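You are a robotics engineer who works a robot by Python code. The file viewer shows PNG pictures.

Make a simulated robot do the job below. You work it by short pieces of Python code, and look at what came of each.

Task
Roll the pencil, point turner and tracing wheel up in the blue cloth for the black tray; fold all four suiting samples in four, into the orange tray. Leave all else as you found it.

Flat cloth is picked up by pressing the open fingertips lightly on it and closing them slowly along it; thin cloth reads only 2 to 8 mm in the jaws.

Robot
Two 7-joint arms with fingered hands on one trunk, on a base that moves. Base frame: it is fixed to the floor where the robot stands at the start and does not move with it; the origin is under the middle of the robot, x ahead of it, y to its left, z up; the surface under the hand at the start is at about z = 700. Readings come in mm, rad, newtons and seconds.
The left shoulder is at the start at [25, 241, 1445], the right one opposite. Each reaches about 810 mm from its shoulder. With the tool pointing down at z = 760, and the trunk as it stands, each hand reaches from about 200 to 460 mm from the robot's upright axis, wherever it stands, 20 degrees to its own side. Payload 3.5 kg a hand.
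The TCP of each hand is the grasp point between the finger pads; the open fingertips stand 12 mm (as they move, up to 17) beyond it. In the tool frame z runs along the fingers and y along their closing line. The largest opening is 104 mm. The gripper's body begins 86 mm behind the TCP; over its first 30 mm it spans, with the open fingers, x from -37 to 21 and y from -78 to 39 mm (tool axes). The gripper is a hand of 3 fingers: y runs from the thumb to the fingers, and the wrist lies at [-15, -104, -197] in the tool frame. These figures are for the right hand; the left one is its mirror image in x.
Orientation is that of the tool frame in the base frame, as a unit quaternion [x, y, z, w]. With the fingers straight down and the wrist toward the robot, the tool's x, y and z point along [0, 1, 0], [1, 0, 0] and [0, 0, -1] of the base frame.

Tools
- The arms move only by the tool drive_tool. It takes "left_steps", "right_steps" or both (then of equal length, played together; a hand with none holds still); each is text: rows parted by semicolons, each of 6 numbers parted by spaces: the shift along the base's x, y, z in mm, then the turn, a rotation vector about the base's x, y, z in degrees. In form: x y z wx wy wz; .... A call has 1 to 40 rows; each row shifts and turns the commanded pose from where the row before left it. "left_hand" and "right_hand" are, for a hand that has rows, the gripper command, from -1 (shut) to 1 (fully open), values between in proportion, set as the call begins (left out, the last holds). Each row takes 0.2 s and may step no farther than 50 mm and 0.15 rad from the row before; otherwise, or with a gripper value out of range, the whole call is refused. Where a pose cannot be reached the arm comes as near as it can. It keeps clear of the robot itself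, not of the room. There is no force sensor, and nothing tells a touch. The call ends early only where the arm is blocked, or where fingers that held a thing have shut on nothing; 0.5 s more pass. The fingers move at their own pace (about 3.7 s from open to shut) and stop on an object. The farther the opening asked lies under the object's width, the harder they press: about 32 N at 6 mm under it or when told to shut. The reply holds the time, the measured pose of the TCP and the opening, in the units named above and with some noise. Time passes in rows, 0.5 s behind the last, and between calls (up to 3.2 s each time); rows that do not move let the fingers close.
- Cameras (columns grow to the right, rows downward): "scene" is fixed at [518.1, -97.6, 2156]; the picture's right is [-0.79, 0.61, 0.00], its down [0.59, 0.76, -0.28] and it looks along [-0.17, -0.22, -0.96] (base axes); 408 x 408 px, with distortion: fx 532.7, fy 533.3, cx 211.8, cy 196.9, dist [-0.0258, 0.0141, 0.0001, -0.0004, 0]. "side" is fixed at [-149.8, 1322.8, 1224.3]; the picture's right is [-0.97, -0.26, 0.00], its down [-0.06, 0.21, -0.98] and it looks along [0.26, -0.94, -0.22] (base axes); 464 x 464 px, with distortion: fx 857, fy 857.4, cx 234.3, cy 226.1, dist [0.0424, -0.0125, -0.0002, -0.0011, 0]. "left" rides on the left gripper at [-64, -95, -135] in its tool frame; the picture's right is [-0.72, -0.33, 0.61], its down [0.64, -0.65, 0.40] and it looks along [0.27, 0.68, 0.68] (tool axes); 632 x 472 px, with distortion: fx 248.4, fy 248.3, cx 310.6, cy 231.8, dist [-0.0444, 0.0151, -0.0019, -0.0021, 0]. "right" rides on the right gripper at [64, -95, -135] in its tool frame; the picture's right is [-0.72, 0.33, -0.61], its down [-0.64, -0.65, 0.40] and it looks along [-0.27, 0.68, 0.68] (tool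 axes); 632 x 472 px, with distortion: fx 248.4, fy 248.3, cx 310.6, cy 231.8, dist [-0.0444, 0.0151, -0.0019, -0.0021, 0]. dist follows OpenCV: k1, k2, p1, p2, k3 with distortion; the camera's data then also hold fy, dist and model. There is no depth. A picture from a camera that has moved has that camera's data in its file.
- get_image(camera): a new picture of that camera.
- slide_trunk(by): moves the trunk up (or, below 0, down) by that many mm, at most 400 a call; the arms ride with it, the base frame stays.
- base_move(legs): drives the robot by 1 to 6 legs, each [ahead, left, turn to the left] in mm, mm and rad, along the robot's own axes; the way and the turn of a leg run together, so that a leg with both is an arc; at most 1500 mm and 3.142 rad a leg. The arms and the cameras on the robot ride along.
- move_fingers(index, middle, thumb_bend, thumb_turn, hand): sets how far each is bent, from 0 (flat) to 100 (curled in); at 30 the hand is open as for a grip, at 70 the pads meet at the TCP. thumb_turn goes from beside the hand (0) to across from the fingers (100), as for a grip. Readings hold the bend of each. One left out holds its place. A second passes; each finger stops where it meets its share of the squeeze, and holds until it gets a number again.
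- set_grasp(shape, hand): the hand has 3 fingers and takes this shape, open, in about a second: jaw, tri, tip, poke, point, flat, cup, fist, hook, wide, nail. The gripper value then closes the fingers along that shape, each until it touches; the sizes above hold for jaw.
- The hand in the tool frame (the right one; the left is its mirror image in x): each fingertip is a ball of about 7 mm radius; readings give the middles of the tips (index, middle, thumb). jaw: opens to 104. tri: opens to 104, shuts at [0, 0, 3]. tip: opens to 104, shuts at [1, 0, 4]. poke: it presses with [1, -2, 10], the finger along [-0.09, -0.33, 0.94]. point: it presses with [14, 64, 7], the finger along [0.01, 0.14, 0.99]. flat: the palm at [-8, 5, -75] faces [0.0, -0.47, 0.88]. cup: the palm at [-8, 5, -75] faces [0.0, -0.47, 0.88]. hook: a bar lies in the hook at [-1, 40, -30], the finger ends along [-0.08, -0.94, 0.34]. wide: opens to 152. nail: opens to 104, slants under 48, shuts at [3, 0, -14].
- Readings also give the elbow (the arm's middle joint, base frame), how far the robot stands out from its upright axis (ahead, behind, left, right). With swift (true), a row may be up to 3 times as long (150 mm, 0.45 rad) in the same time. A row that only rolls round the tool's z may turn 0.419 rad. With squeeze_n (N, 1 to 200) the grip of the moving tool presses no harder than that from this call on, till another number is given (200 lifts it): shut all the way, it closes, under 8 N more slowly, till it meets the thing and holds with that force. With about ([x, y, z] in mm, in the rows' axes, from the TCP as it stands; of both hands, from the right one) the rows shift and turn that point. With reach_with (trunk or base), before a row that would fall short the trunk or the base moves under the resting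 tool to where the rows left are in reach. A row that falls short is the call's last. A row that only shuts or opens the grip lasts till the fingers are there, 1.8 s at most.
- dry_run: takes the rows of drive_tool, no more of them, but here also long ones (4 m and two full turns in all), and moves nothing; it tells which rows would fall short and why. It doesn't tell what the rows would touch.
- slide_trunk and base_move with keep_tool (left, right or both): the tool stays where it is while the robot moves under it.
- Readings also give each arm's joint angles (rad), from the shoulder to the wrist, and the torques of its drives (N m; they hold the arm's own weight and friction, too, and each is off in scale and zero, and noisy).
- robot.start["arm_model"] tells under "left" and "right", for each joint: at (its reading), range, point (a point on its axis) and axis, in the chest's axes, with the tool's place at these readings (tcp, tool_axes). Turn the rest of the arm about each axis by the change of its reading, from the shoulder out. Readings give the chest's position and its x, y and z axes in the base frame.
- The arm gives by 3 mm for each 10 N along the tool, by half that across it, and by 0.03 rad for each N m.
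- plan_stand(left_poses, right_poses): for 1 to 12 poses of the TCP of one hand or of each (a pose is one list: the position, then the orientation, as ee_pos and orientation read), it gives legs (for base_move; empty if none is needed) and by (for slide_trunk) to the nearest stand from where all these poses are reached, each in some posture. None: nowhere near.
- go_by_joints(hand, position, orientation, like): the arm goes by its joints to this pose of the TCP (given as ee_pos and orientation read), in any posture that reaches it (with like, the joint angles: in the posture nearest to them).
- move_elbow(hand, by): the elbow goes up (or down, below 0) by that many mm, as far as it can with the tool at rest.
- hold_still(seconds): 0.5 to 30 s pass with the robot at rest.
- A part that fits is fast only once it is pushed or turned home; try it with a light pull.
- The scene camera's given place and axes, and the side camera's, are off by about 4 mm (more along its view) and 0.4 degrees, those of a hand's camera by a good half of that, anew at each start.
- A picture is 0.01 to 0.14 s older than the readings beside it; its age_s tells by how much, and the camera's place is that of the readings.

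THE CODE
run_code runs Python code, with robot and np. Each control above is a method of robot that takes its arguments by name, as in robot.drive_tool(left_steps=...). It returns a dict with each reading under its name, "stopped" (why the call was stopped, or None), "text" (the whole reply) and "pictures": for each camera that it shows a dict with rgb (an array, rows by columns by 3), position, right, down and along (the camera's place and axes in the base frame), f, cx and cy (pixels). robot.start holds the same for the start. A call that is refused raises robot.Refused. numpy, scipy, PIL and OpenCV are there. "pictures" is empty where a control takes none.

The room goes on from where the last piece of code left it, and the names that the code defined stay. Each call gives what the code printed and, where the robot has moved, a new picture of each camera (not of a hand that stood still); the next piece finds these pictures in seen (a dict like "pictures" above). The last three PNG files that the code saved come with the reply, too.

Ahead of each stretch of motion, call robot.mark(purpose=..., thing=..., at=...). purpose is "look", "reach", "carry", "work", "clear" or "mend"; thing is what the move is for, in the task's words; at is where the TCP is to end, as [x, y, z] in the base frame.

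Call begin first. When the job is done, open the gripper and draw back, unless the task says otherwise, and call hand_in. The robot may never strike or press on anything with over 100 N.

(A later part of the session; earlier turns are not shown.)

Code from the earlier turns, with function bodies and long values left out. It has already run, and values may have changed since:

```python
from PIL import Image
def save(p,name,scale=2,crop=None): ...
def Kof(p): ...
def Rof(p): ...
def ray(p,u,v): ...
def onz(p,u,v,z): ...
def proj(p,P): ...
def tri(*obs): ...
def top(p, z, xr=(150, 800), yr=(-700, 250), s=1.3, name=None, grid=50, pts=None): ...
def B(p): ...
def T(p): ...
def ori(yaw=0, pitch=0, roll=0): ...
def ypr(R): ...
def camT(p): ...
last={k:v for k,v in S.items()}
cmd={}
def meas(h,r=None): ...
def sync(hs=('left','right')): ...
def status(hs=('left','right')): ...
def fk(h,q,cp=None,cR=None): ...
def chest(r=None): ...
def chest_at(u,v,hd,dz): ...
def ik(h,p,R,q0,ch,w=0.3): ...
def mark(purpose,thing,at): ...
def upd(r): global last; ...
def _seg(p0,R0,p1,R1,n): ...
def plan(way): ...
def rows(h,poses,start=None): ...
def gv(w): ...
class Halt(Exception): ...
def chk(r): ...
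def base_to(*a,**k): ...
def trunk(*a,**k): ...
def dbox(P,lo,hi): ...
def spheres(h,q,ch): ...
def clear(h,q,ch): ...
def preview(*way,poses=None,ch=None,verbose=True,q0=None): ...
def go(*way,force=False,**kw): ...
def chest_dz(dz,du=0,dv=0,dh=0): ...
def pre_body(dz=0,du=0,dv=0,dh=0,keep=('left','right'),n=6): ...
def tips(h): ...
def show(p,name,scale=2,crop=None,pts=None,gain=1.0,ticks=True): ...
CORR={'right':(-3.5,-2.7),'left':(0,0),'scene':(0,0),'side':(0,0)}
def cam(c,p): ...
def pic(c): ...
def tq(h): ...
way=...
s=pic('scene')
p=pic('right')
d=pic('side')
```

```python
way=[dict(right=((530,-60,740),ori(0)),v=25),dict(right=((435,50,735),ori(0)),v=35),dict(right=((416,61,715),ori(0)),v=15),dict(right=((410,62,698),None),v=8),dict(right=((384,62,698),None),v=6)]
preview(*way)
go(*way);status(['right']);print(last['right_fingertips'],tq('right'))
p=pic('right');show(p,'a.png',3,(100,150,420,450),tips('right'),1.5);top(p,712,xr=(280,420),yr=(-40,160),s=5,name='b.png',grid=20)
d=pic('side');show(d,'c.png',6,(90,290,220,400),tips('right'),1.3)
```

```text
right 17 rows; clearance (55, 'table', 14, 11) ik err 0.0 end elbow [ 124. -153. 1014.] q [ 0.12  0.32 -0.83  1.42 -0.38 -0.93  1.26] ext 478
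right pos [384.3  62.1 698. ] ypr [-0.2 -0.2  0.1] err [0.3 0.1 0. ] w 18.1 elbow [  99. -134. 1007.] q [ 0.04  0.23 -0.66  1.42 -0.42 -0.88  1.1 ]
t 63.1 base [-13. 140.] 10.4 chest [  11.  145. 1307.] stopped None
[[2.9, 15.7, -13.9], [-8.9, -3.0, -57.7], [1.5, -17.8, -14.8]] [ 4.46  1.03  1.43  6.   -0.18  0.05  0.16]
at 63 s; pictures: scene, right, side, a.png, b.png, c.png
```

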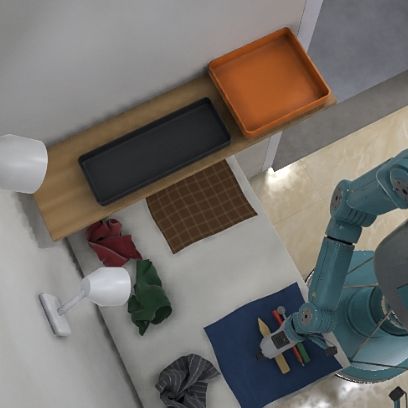

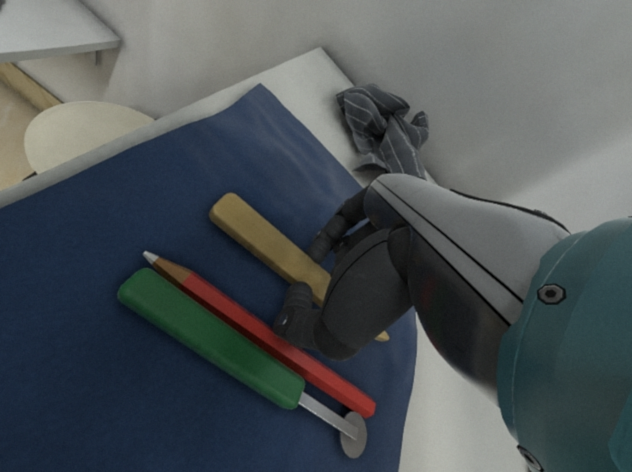

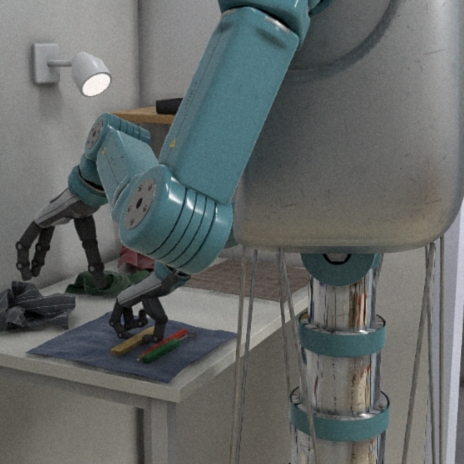

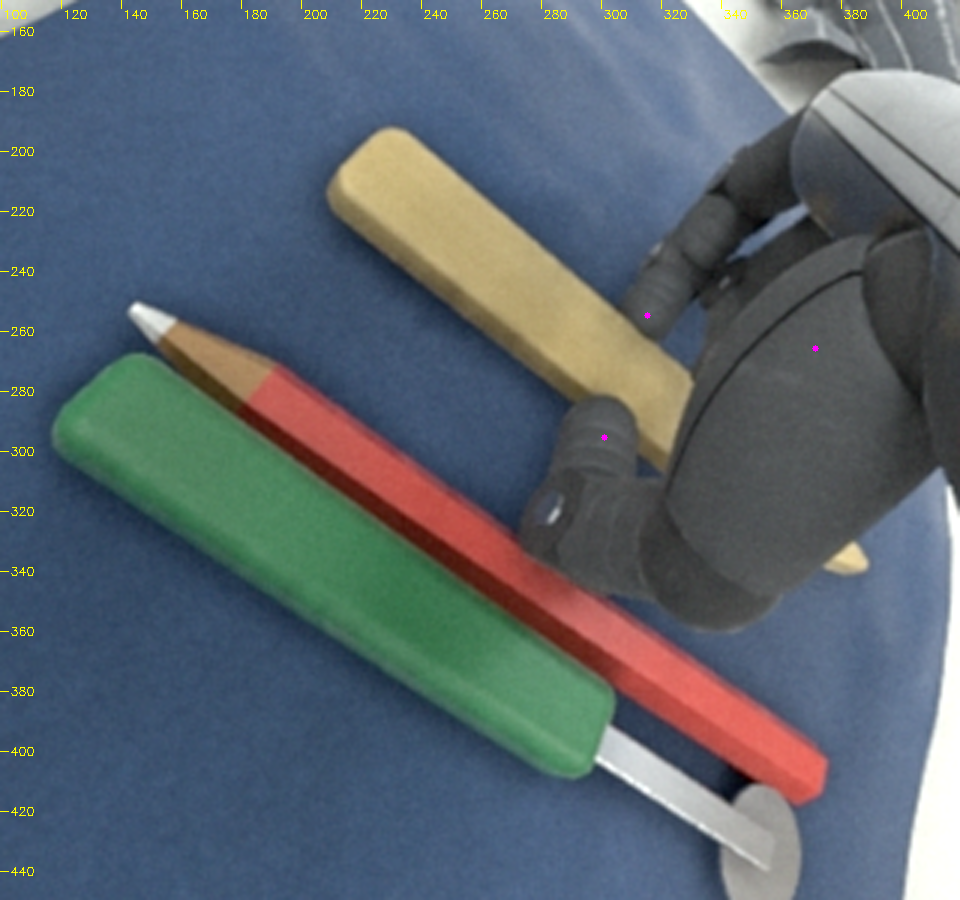

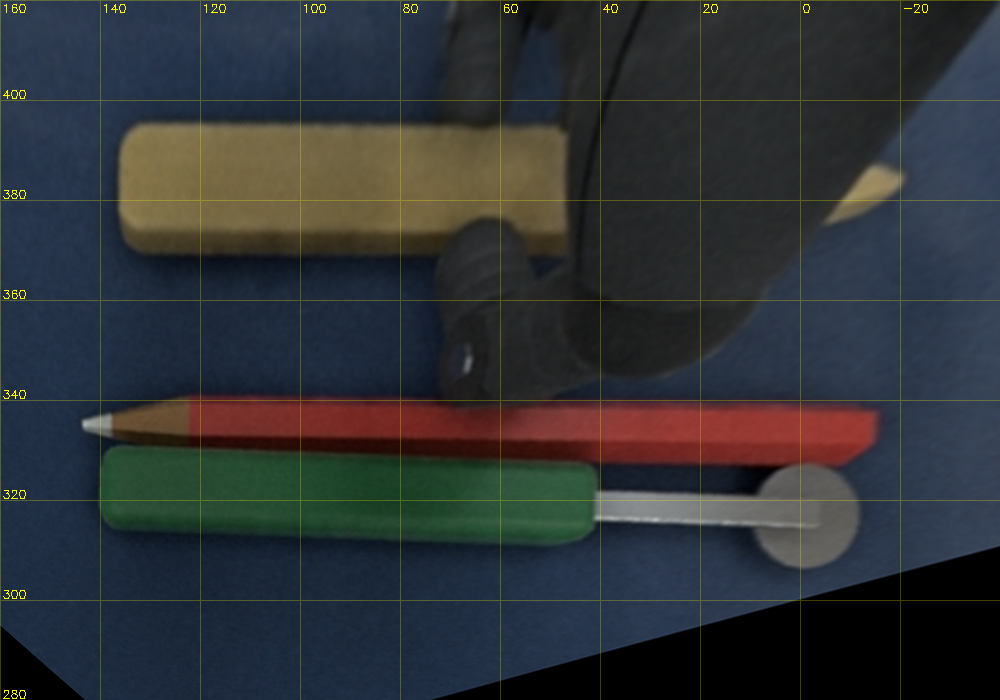

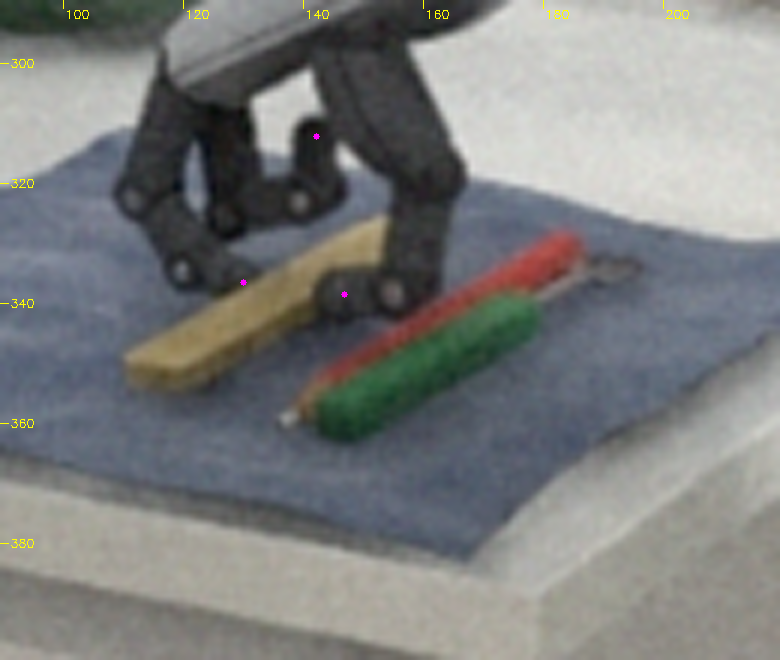

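```python
go(dict(right=((388,63,722),None),v=12),dict(right=((330,65,726),ori(-1)),v=25),dict(right=((326,65,718),None),v=8),dict(right=((326,65,710),None),v=5))
print(meas('right')[0].round(1),tq('right'))
go(dict(right=(None,None),n=3),R=32,squeeze_n=200)
mark('clear','point turner',[326,65,745])
go(dict(right=((326,65,745),None),v=18));status()
p=pic('right');top(p,715,xr=(220,420),yr=(-70,200),s=4,name='b.png',grid=20)
d=pic('side');show(d,'c.png',6,(90,290,250,400),tips('right'),1.3)
```

```text
[326.1  65.1 709.7] [ 3.33 -0.05  0.87  5.83 -0.32  0.13  0.2 ]
left pos [347.8 311.  890.1] ypr [ 0.2  0.1 -0.2] err [ 0.1  0.  -0.6] w 103.7 elbow [  46.  520. 1041.] q [ 0.3   0.48 -0.87  2.09  0.04 -1.38  0.82]
right pos [325.9  65.2 744.2] ypr [-0.9 -0.2  0.1] err [-0.1  0.2 -0.8] w 31.9 elbow [  48. -157. 1012.] q [-0.14  0.27 -0.67  1.75 -0.49 -1.06  1.09]
t 67.9 base [-13. 140.] 10.4 chest [  11.  145. 1307.] stopped None
at 68 s; pictures: scene, right, side, b.png, c.png
```

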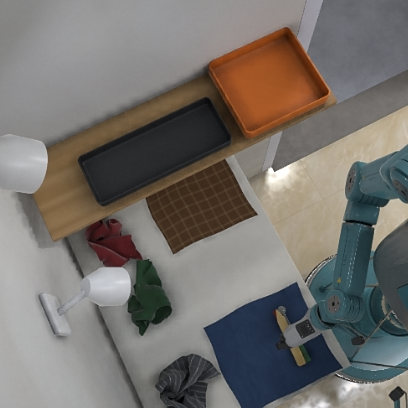

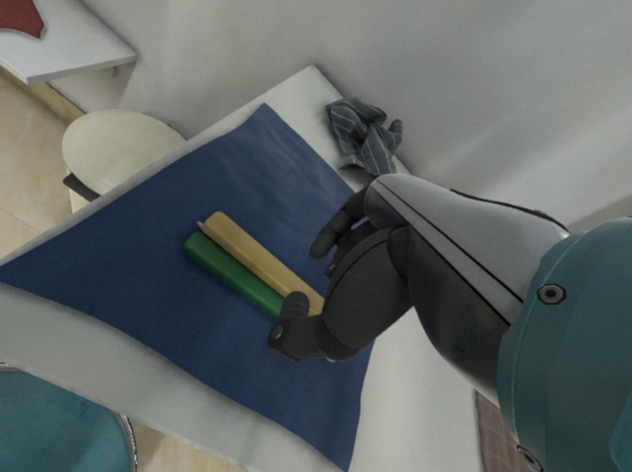

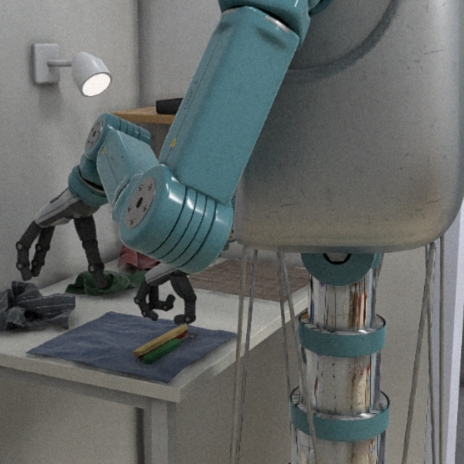

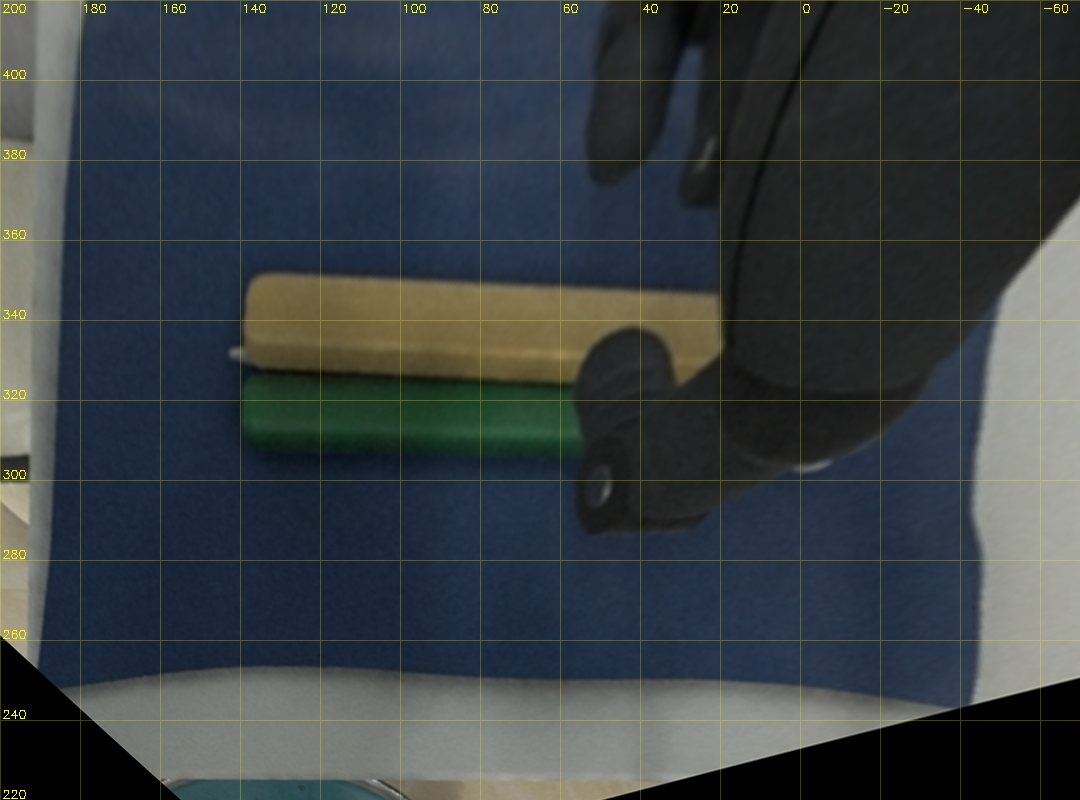

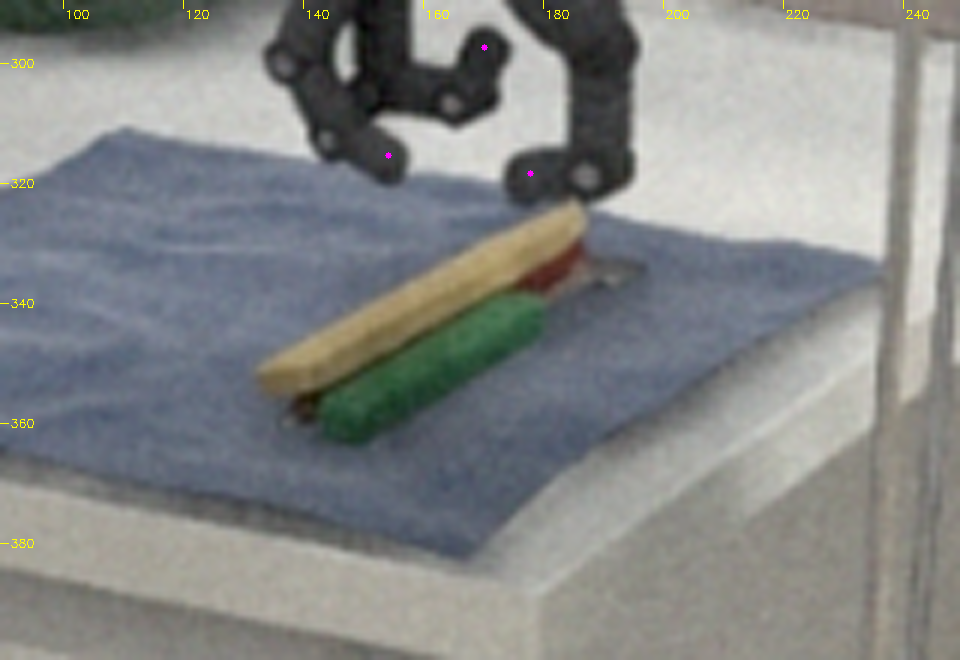

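```python
mark('reach','blue cloth',[266,-28,740])
base_to(-75,90,0);status()
upd(robot.set_grasp(shape='jaw',hand='right'))
way=[dict(right=((266,-28,745),ori(0)),left=((266,160,745),ori(0)),v=30)]
preview(*way);go(*way,dry=True)
s=pic('scene');show(s,'a.png',3)
p=pic('left');show(p,'b.png',4,(230,160,420,400),tips('left'),1.5)
```

```text
left pos [309.9 193.3 890.5] ypr [-10.1   0.1  -0.1] err [0. 0. 0.] w 103.7 elbow [  51.  453. 1041.] q [ 0.3   0.48 -0.87  2.09  0.04 -1.38  0.82]
right pos [244.7 -44.4 744.4] ypr [-11.2  -0.2   0.1] err [0. 0. 0.] w 31.9 elbow [ -68. -213. 1012.] q [-0.14  0.27 -0.67  1.75 -0.49 -1.06  1.09]
t 69.3 base [-73.  89.] 0.2 chest [ -52.   90. 1307.] stopped None
left 6 rows; clearance (102, 'table', 14, 5) ik err 0.0 end elbow [  14.  402. 1015.] q [ 0.17  0.32 -1.06  1.63 -0.35 -1.12  1.21] ext 441
right 6 rows; clearance (84, 'shelf', 5, 5) ik err 0.0 end elbow [ -47. -217. 1011.] q [-0.07  0.28 -0.69  1.71 -0.36 -0.97  0.9 ] ext 425
6 rows every row is in reach
left fingertips at the last pose, as now bent (base frame): [[347.0, 93.0, 742.0], [351.0, 110.0, 741.0], [233.0, 120.0, 743.0]]
right fingertips at the last pose, as now bent (base frame): [[312.0, -80.0, 741.0], [313.0, -97.0, 741.0], [199.0, -65.0, 743.0]]
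at 70 s; pictures: scene, right, left, side, a.png, b.png
```

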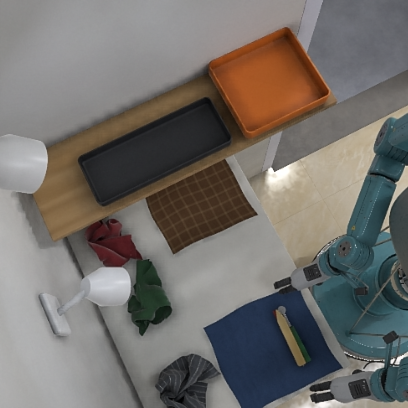

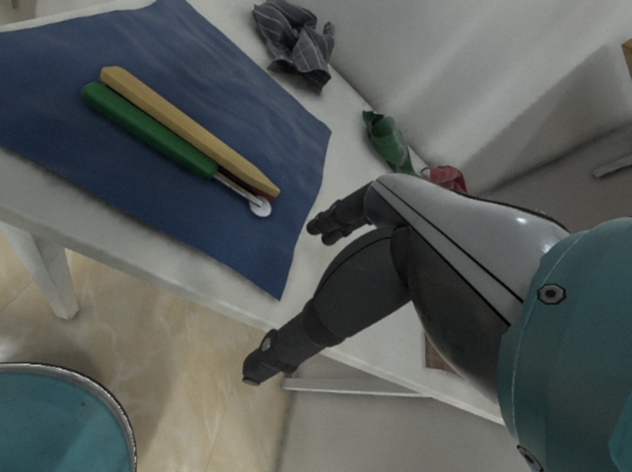

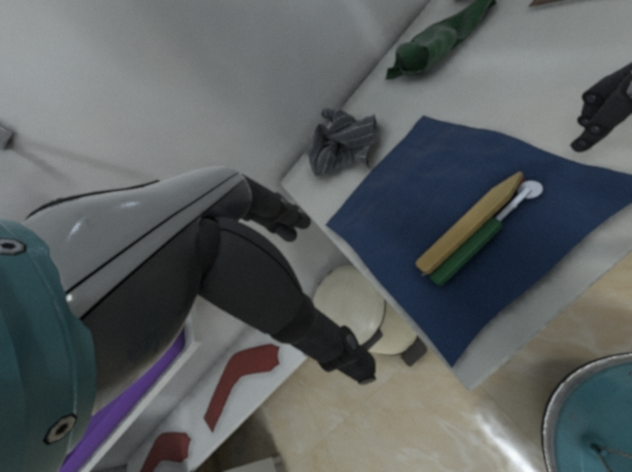

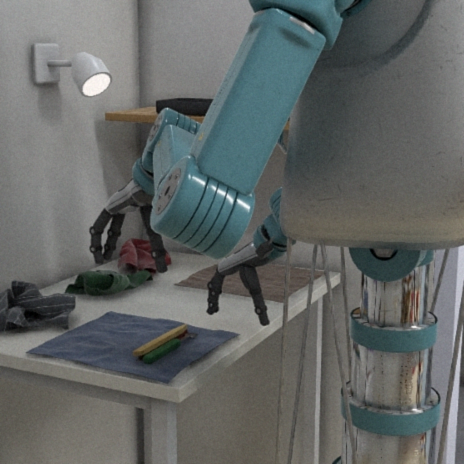

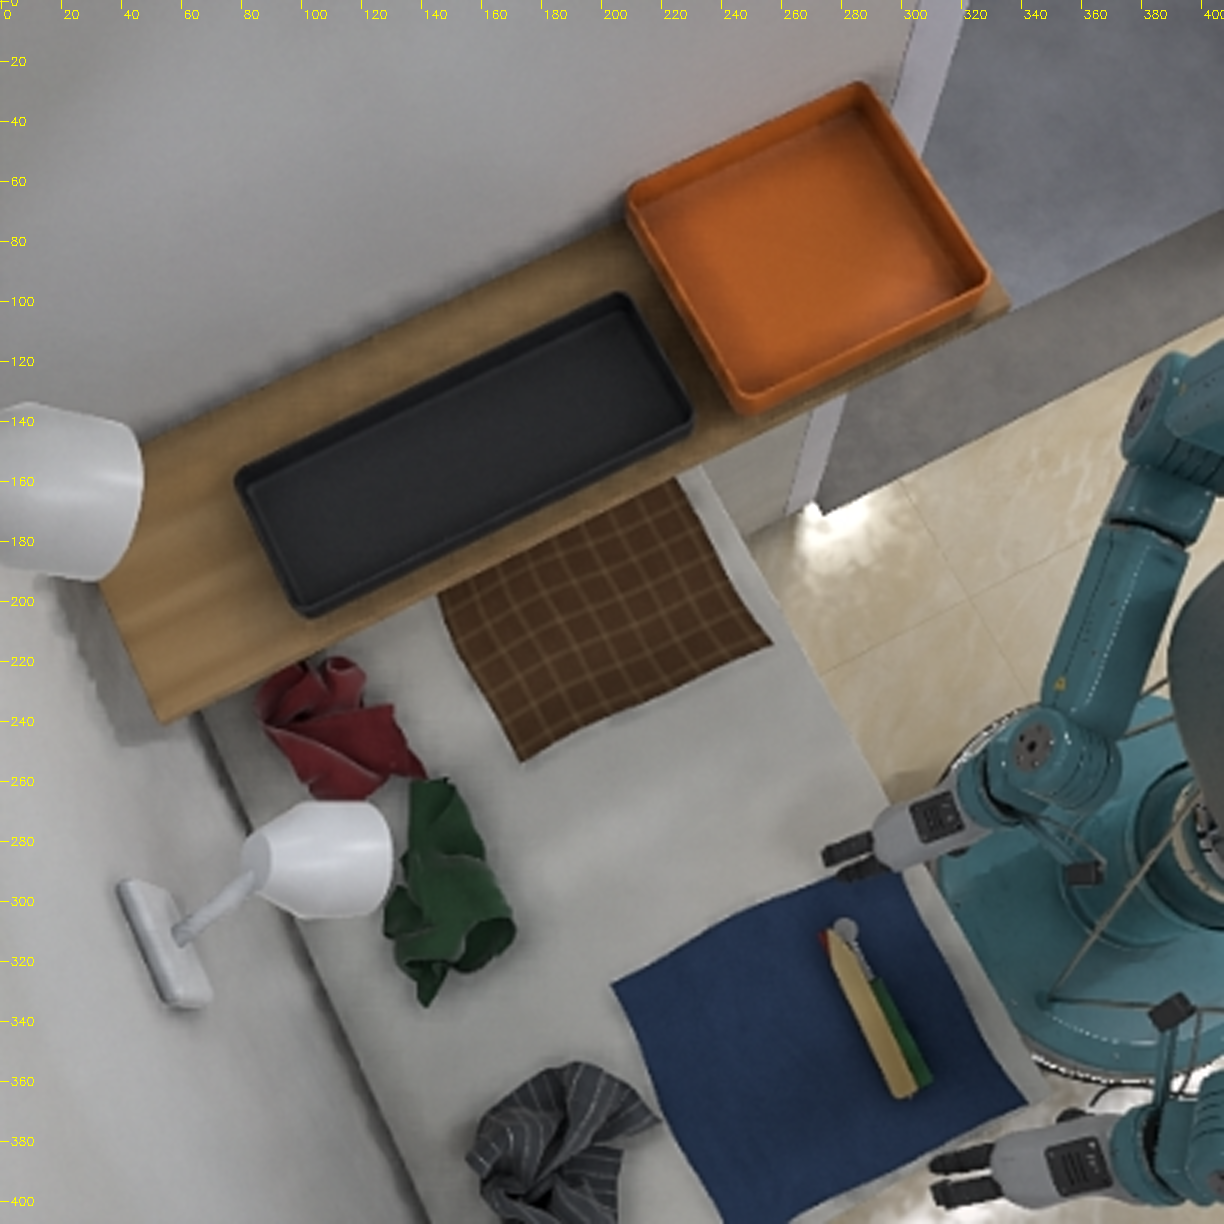

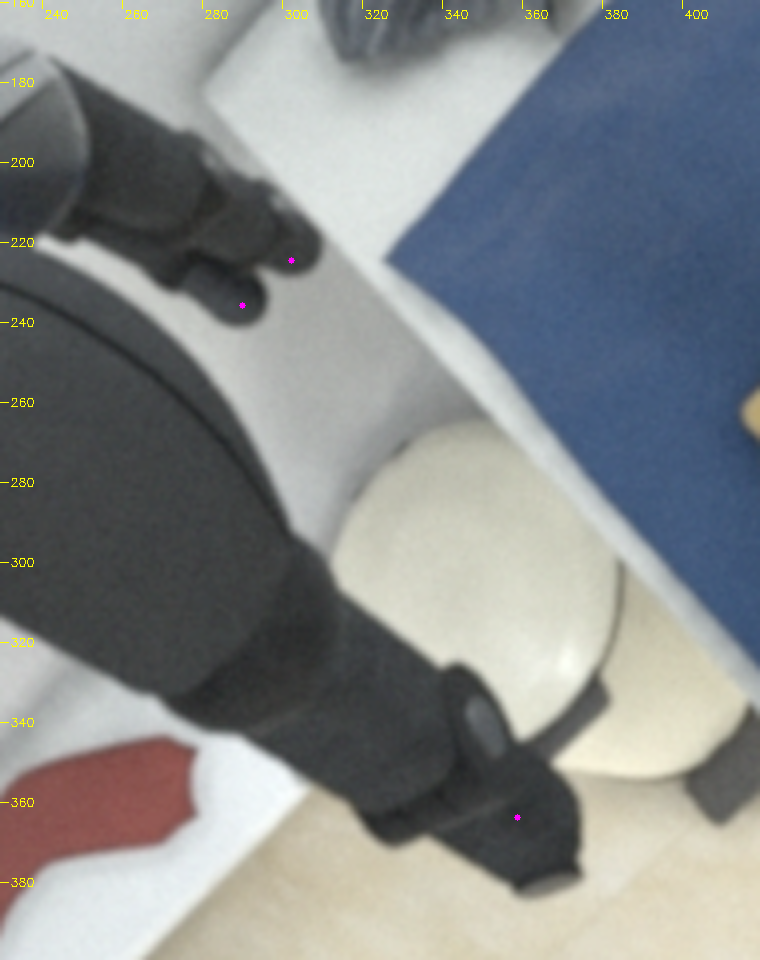

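```python
CORR['left']=(-0.3,-2.5)
mark('reach','blue cloth',[272,-30,713])
go(dict(right=((271,-30,735),ori(0,2)),left=((273,163,735),ori(0,2)),v=30),dict(right=((271,-30,718),None),left=((273,163,718),None),v=9),L=30,R=30)
def rd(hs=('left','right')):
    for h in hs: print(h,meas(h)[0].round(1),'err',(meas(h)[0]-cmd[h][0]).round(1),'w',last[h+'_width'],tq(h)[:4],last[h+'_fingertips'])
rd()
for z in (715,712.5):
    go(dict(right=((271,-30,z),None),left=((273,163,z),None)));rd()
pl=pic('left');pr=pic('right')
Image.fromarray(np.hstack([show(pl,None,3,(230,160,450,400),tips('left'),1.6),show(pr,None,3,(180,160,400,400),tips('right'),1.6)])).save('a.png')
```

```text
left [272.8 163.  717.6] err [-0.2  0.  -0.4] w 30.0 [ 4.55 -1.84  0.95  4.72] [[-6.1, 20.4, 3.5], [10.9, 21.9, 4.2], [0.2, -23.0, 3.0]]
right [270.8 -30.2 718. ] err [-0.2 -0.2  0. ] w 29.2 [3.45 0.57 1.15 6.59] [[5.8, 22.5, 4.3], [-11.2, 20.6, 3.5], [-0.3, -21.8, 3.6]]
left [273.6 162.4 714.9] err [ 0.6 -0.6 -0.1] w 30.5 [ 4.11 -1.21  1.04  5.24] [[-6.2, 22.4, 2.9], [10.9, 21.9, 4.2], [0.2, -23.0, 3.0]]
right [270.8 -30.  715.1] err [-0.2 -0.   0.1] w 28.6 [3.83 0.97 1.03 6.12] [[6.9, 22.4, 4.1], [-11.5, 22.3, 4.1], [-0.4, -23.0, 2.6]]
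left [273.  162.3 713.1] err [-0.  -0.7  0.6] w 30.5 [ 4.13 -1.13  1.    4.66] [[-6.2, 22.4, 2.9], [10.9, 21.9, 4.2], [0.2, -23.0, 3.0]]
right [270.9 -29.6 713. ] err [-0.1  0.4  0.5] w 28.9 [3.55 1.02 0.85 5.52] [[6.9, 22.4, 4.1], [-11.5, 22.3, 4.1], [-0.4, -23.0, 2.6]]
at 74 s; pictures: scene, right, left, side, a.png
```

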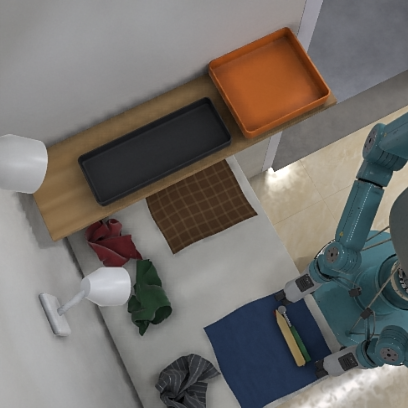

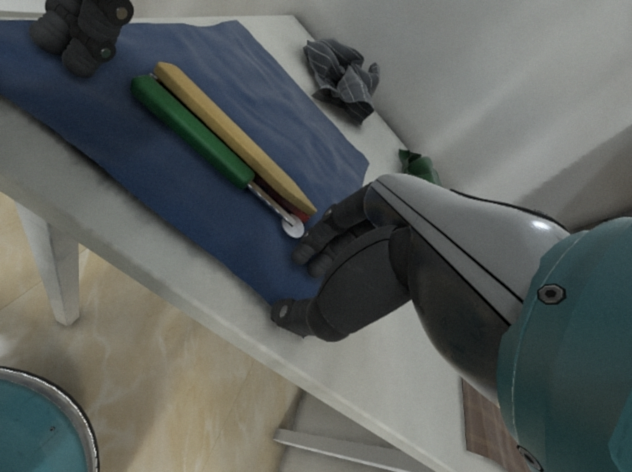

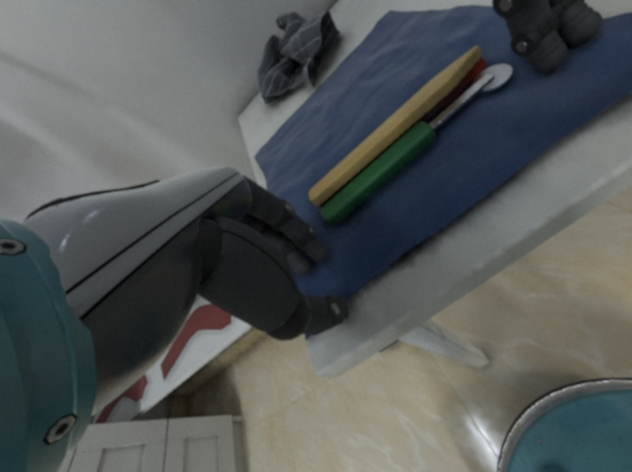

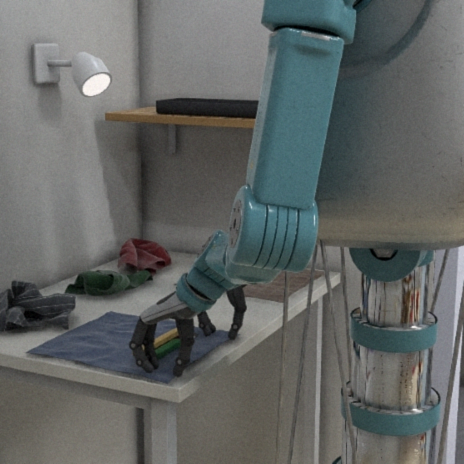

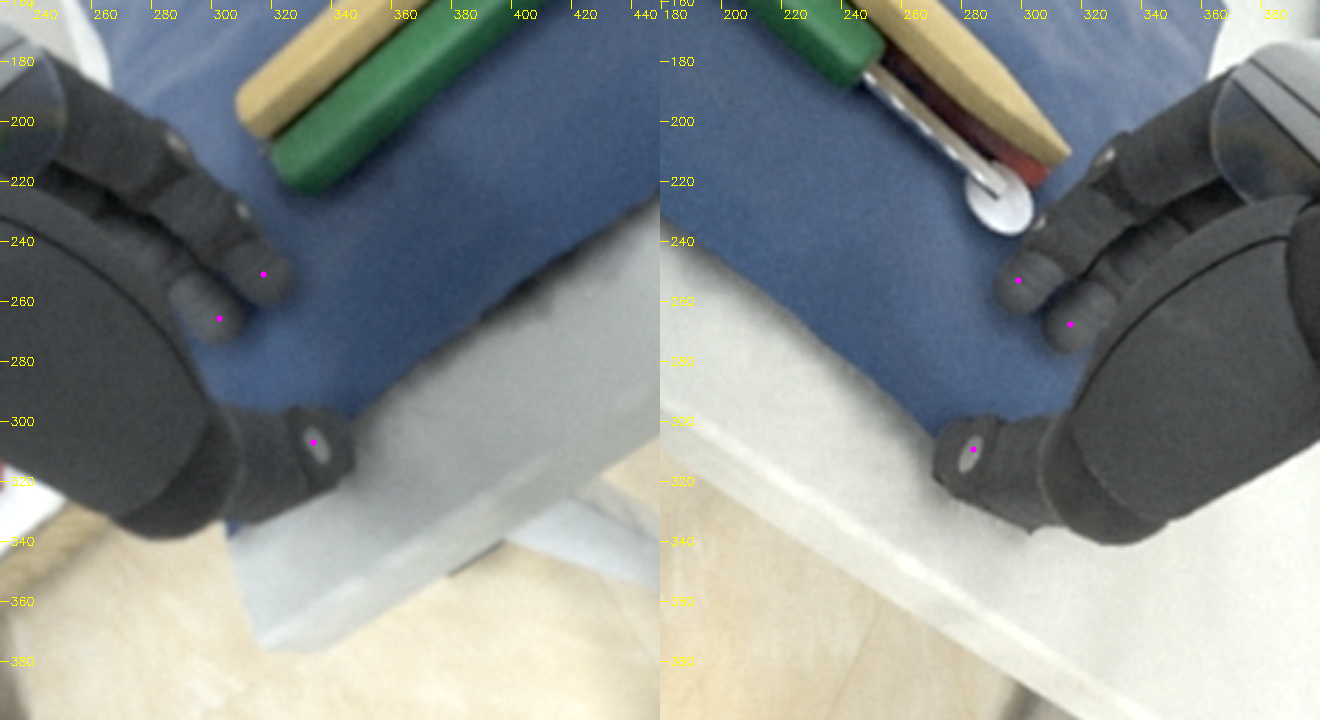

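```python
def both(name,crop=1,gain=1.6,scale=3):
    global pl,pr
    pl=pic('left');pr=pic('right')
    if crop==1: a,b=(230,160,450,400),(180,160,400,400)
    else: a,b=(200,60,560,440),(70,60,430,440);scale=2
    Image.fromarray(np.hstack([show(pl,None,scale,a,tips('left'),gain),show(pr,None,scale,b,tips('right'),gain)])).save(name)
mark('work','blue cloth',[283,-30,712])
go(dict(right=((272,-30,711),None),left=((274,163,711),None)))
go(dict(right=((283,-30,711),ori(0,1)),left=((285,163,711),ori(0,1)),n=5),dict(right=(None,None),left=(None,None),n=3),L=0,R=0,squeeze_n=15);rd()
both('a.png')
d=pic('side');show(d,'c.png',6,(90,290,260,400),None,1.3)
```

```text
left [285.8 161.7 713.6] err [ 0.8 -1.3  2.6] w 0.0 [ 3.07 -0.14  0.91  2.59] [[-4.7, 1.0, 2.8], [11.3, 2.9, 5.7], [0.9, -6.8, 4.4]]
right [283.2 -28.3 712.8] err [0.2 1.7 1.8] w 0.0 [3.66 1.42 1.64 4.5 ] [[6.9, -2.0, 1.4], [-10.9, -0.7, 2.8], [-1.6, -7.4, 4.1]]
at 77 s; pictures: scene, right, left, side, a.png, c.png
```

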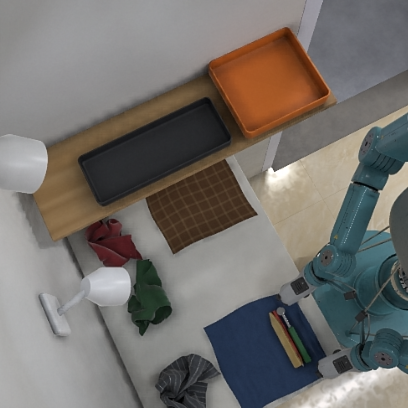

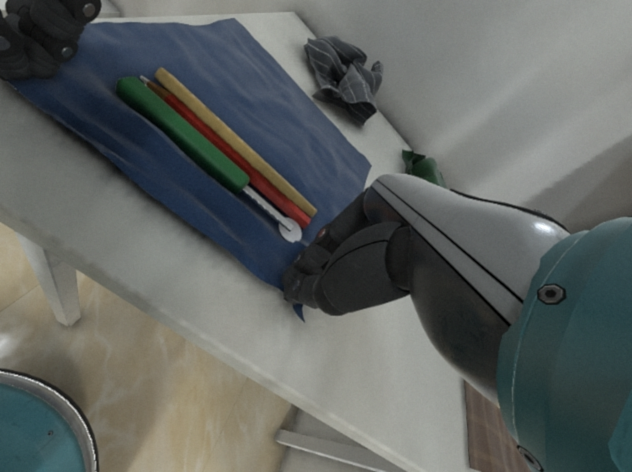

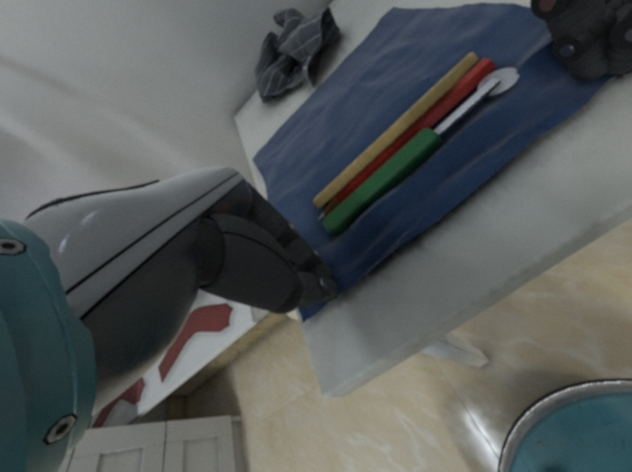

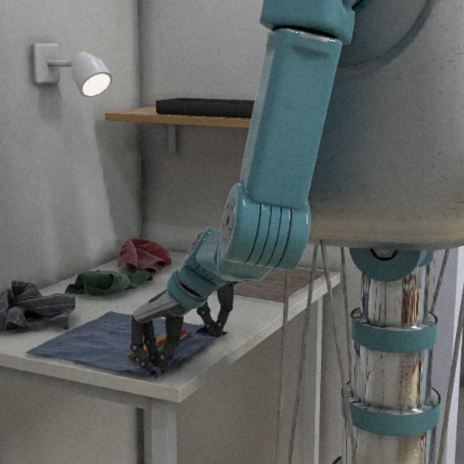

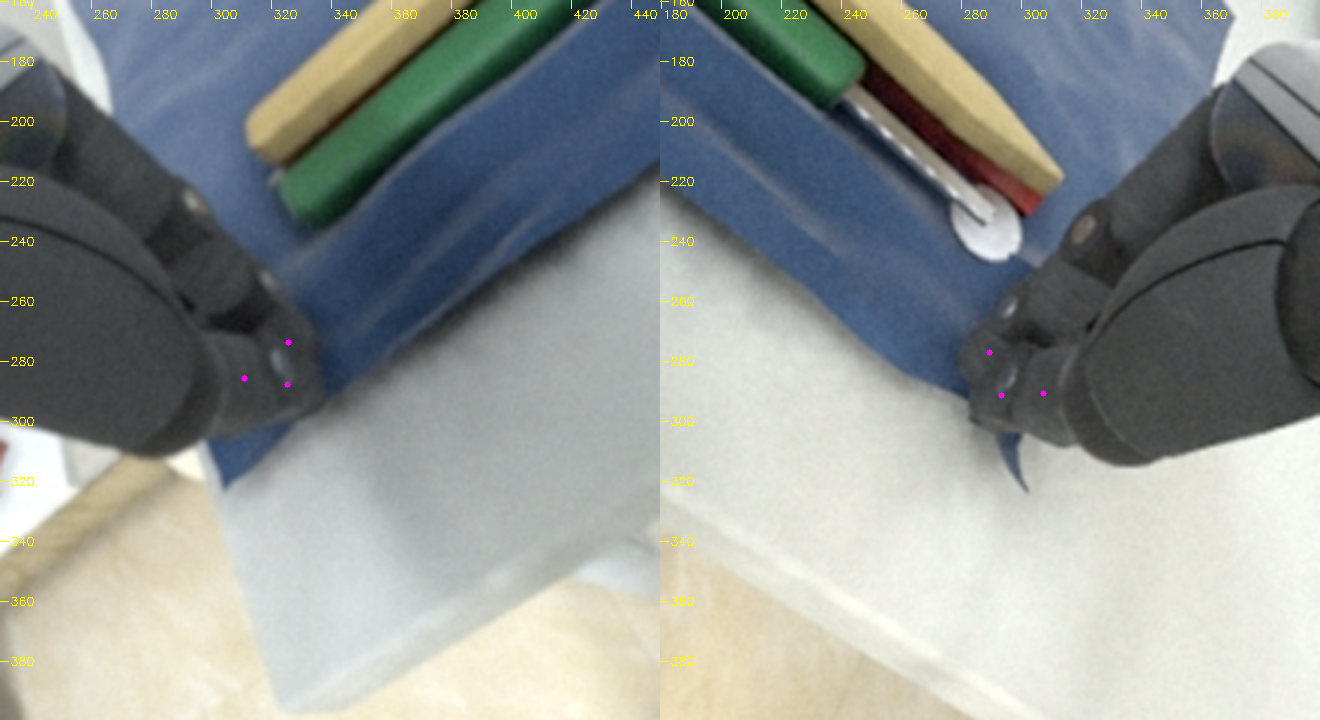

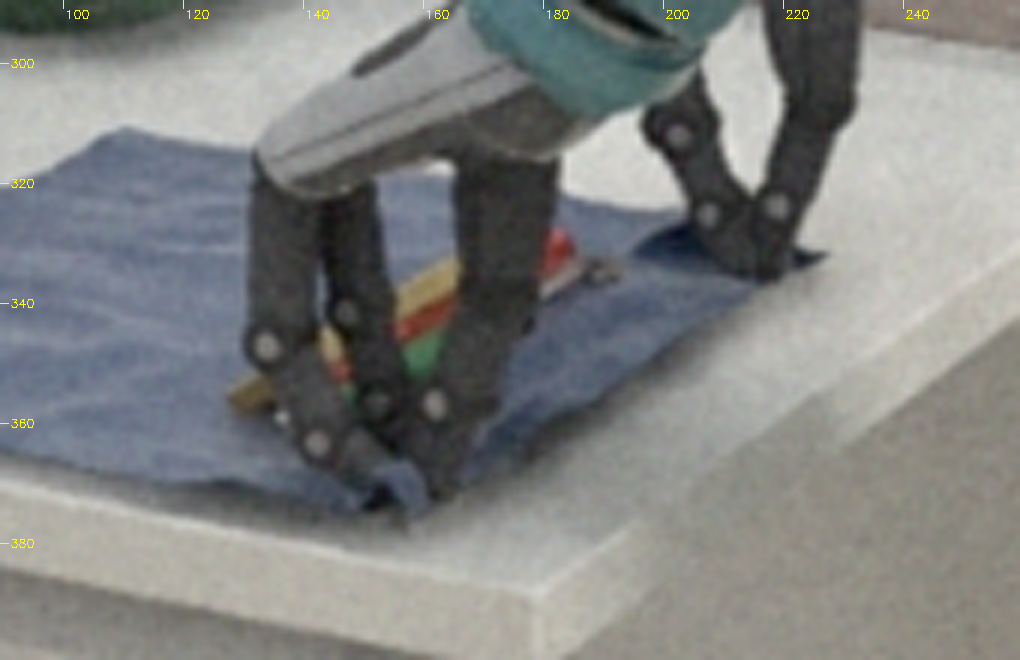

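```python
go(dict(right=((288,-30,735),ori(0,0)),left=((290,163,735),ori(0,0)),v=8));rd()
both('a.png',2)
d=pic('side');show(d,'c.png',6,(90,290,260,400),None,1.3)
```

```text
left [290.2 162.6 735.3] err [ 0.2 -0.4  0.3] w 0.0 [ 5.5  -1.83  1.27  4.72] [[-6.2, 3.0, 3.8], [11.1, 1.8, 2.8], [0.9, -5.5, 2.4]]
right [287.7 -29.3 734.6] err [-0.3  0.7 -0.4] w 0.0 [4.86 0.78 1.56 5.87] [[6.4, 3.0, 4.5], [-10.8, 2.9, 3.1], [-1.2, -4.8, 2.5]]
at 79 s; pictures: scene, right, left, side, a.png, c.png
```

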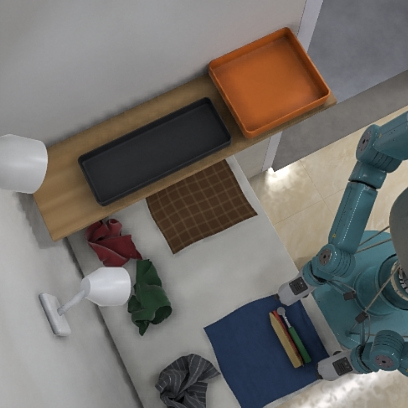

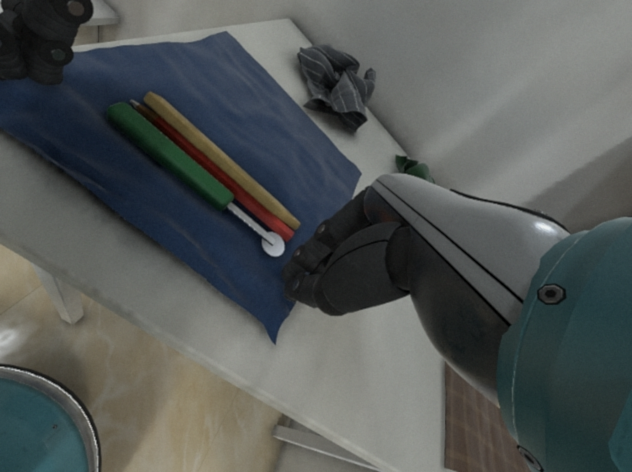

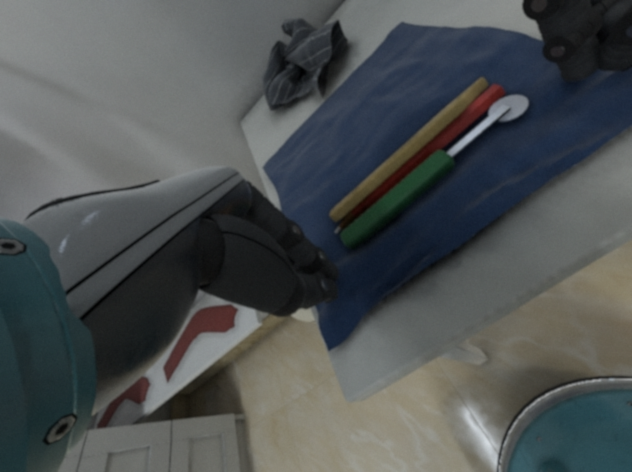

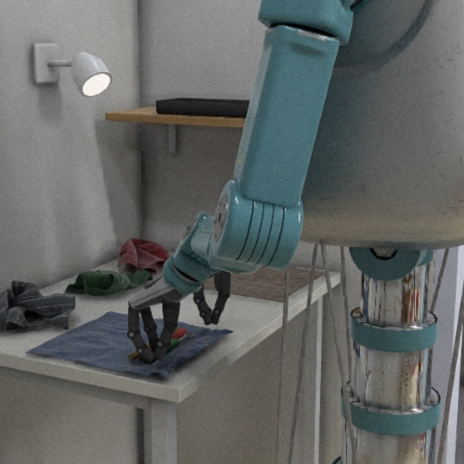

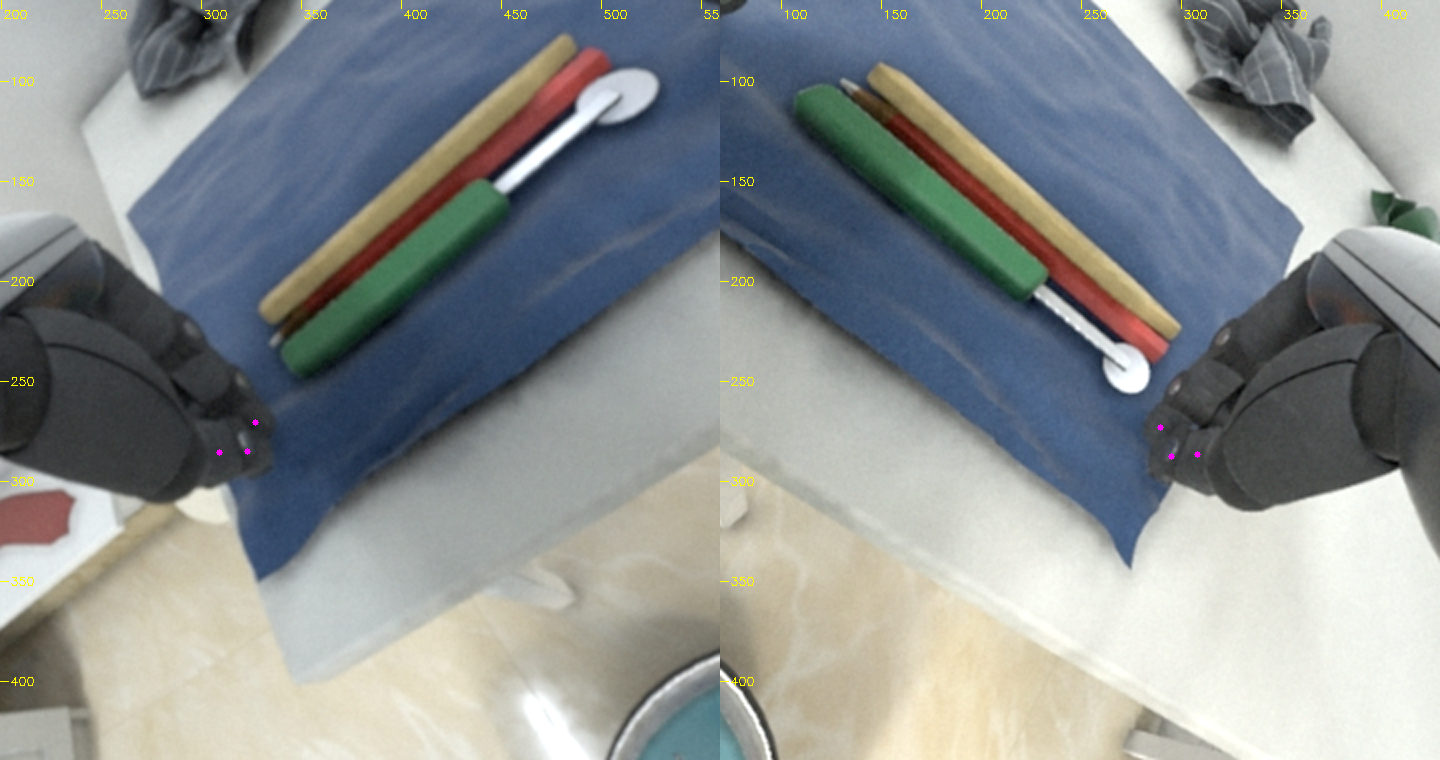

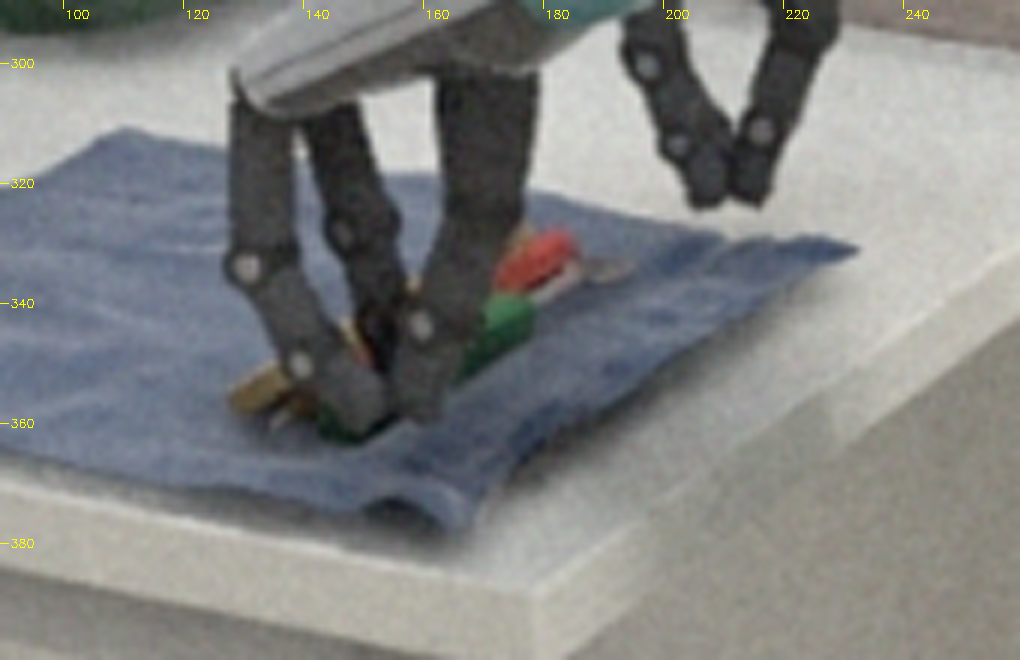

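```python
a=top(pl,704,xr=(220,400),yr=(-80,220),s=3.5,grid=20);b=top(pr,704,xr=(220,400),yr=(-80,220),s=3.5,grid=20)
Image.fromarray(np.vstack([a,b])).save('a.png')
s=pic('scene');top(s,704,xr=(220,560),yr=(-100,220),s=3,name='b.png',grid=20)
```

```text
at 81 s; pictures: a.png, b.png
```

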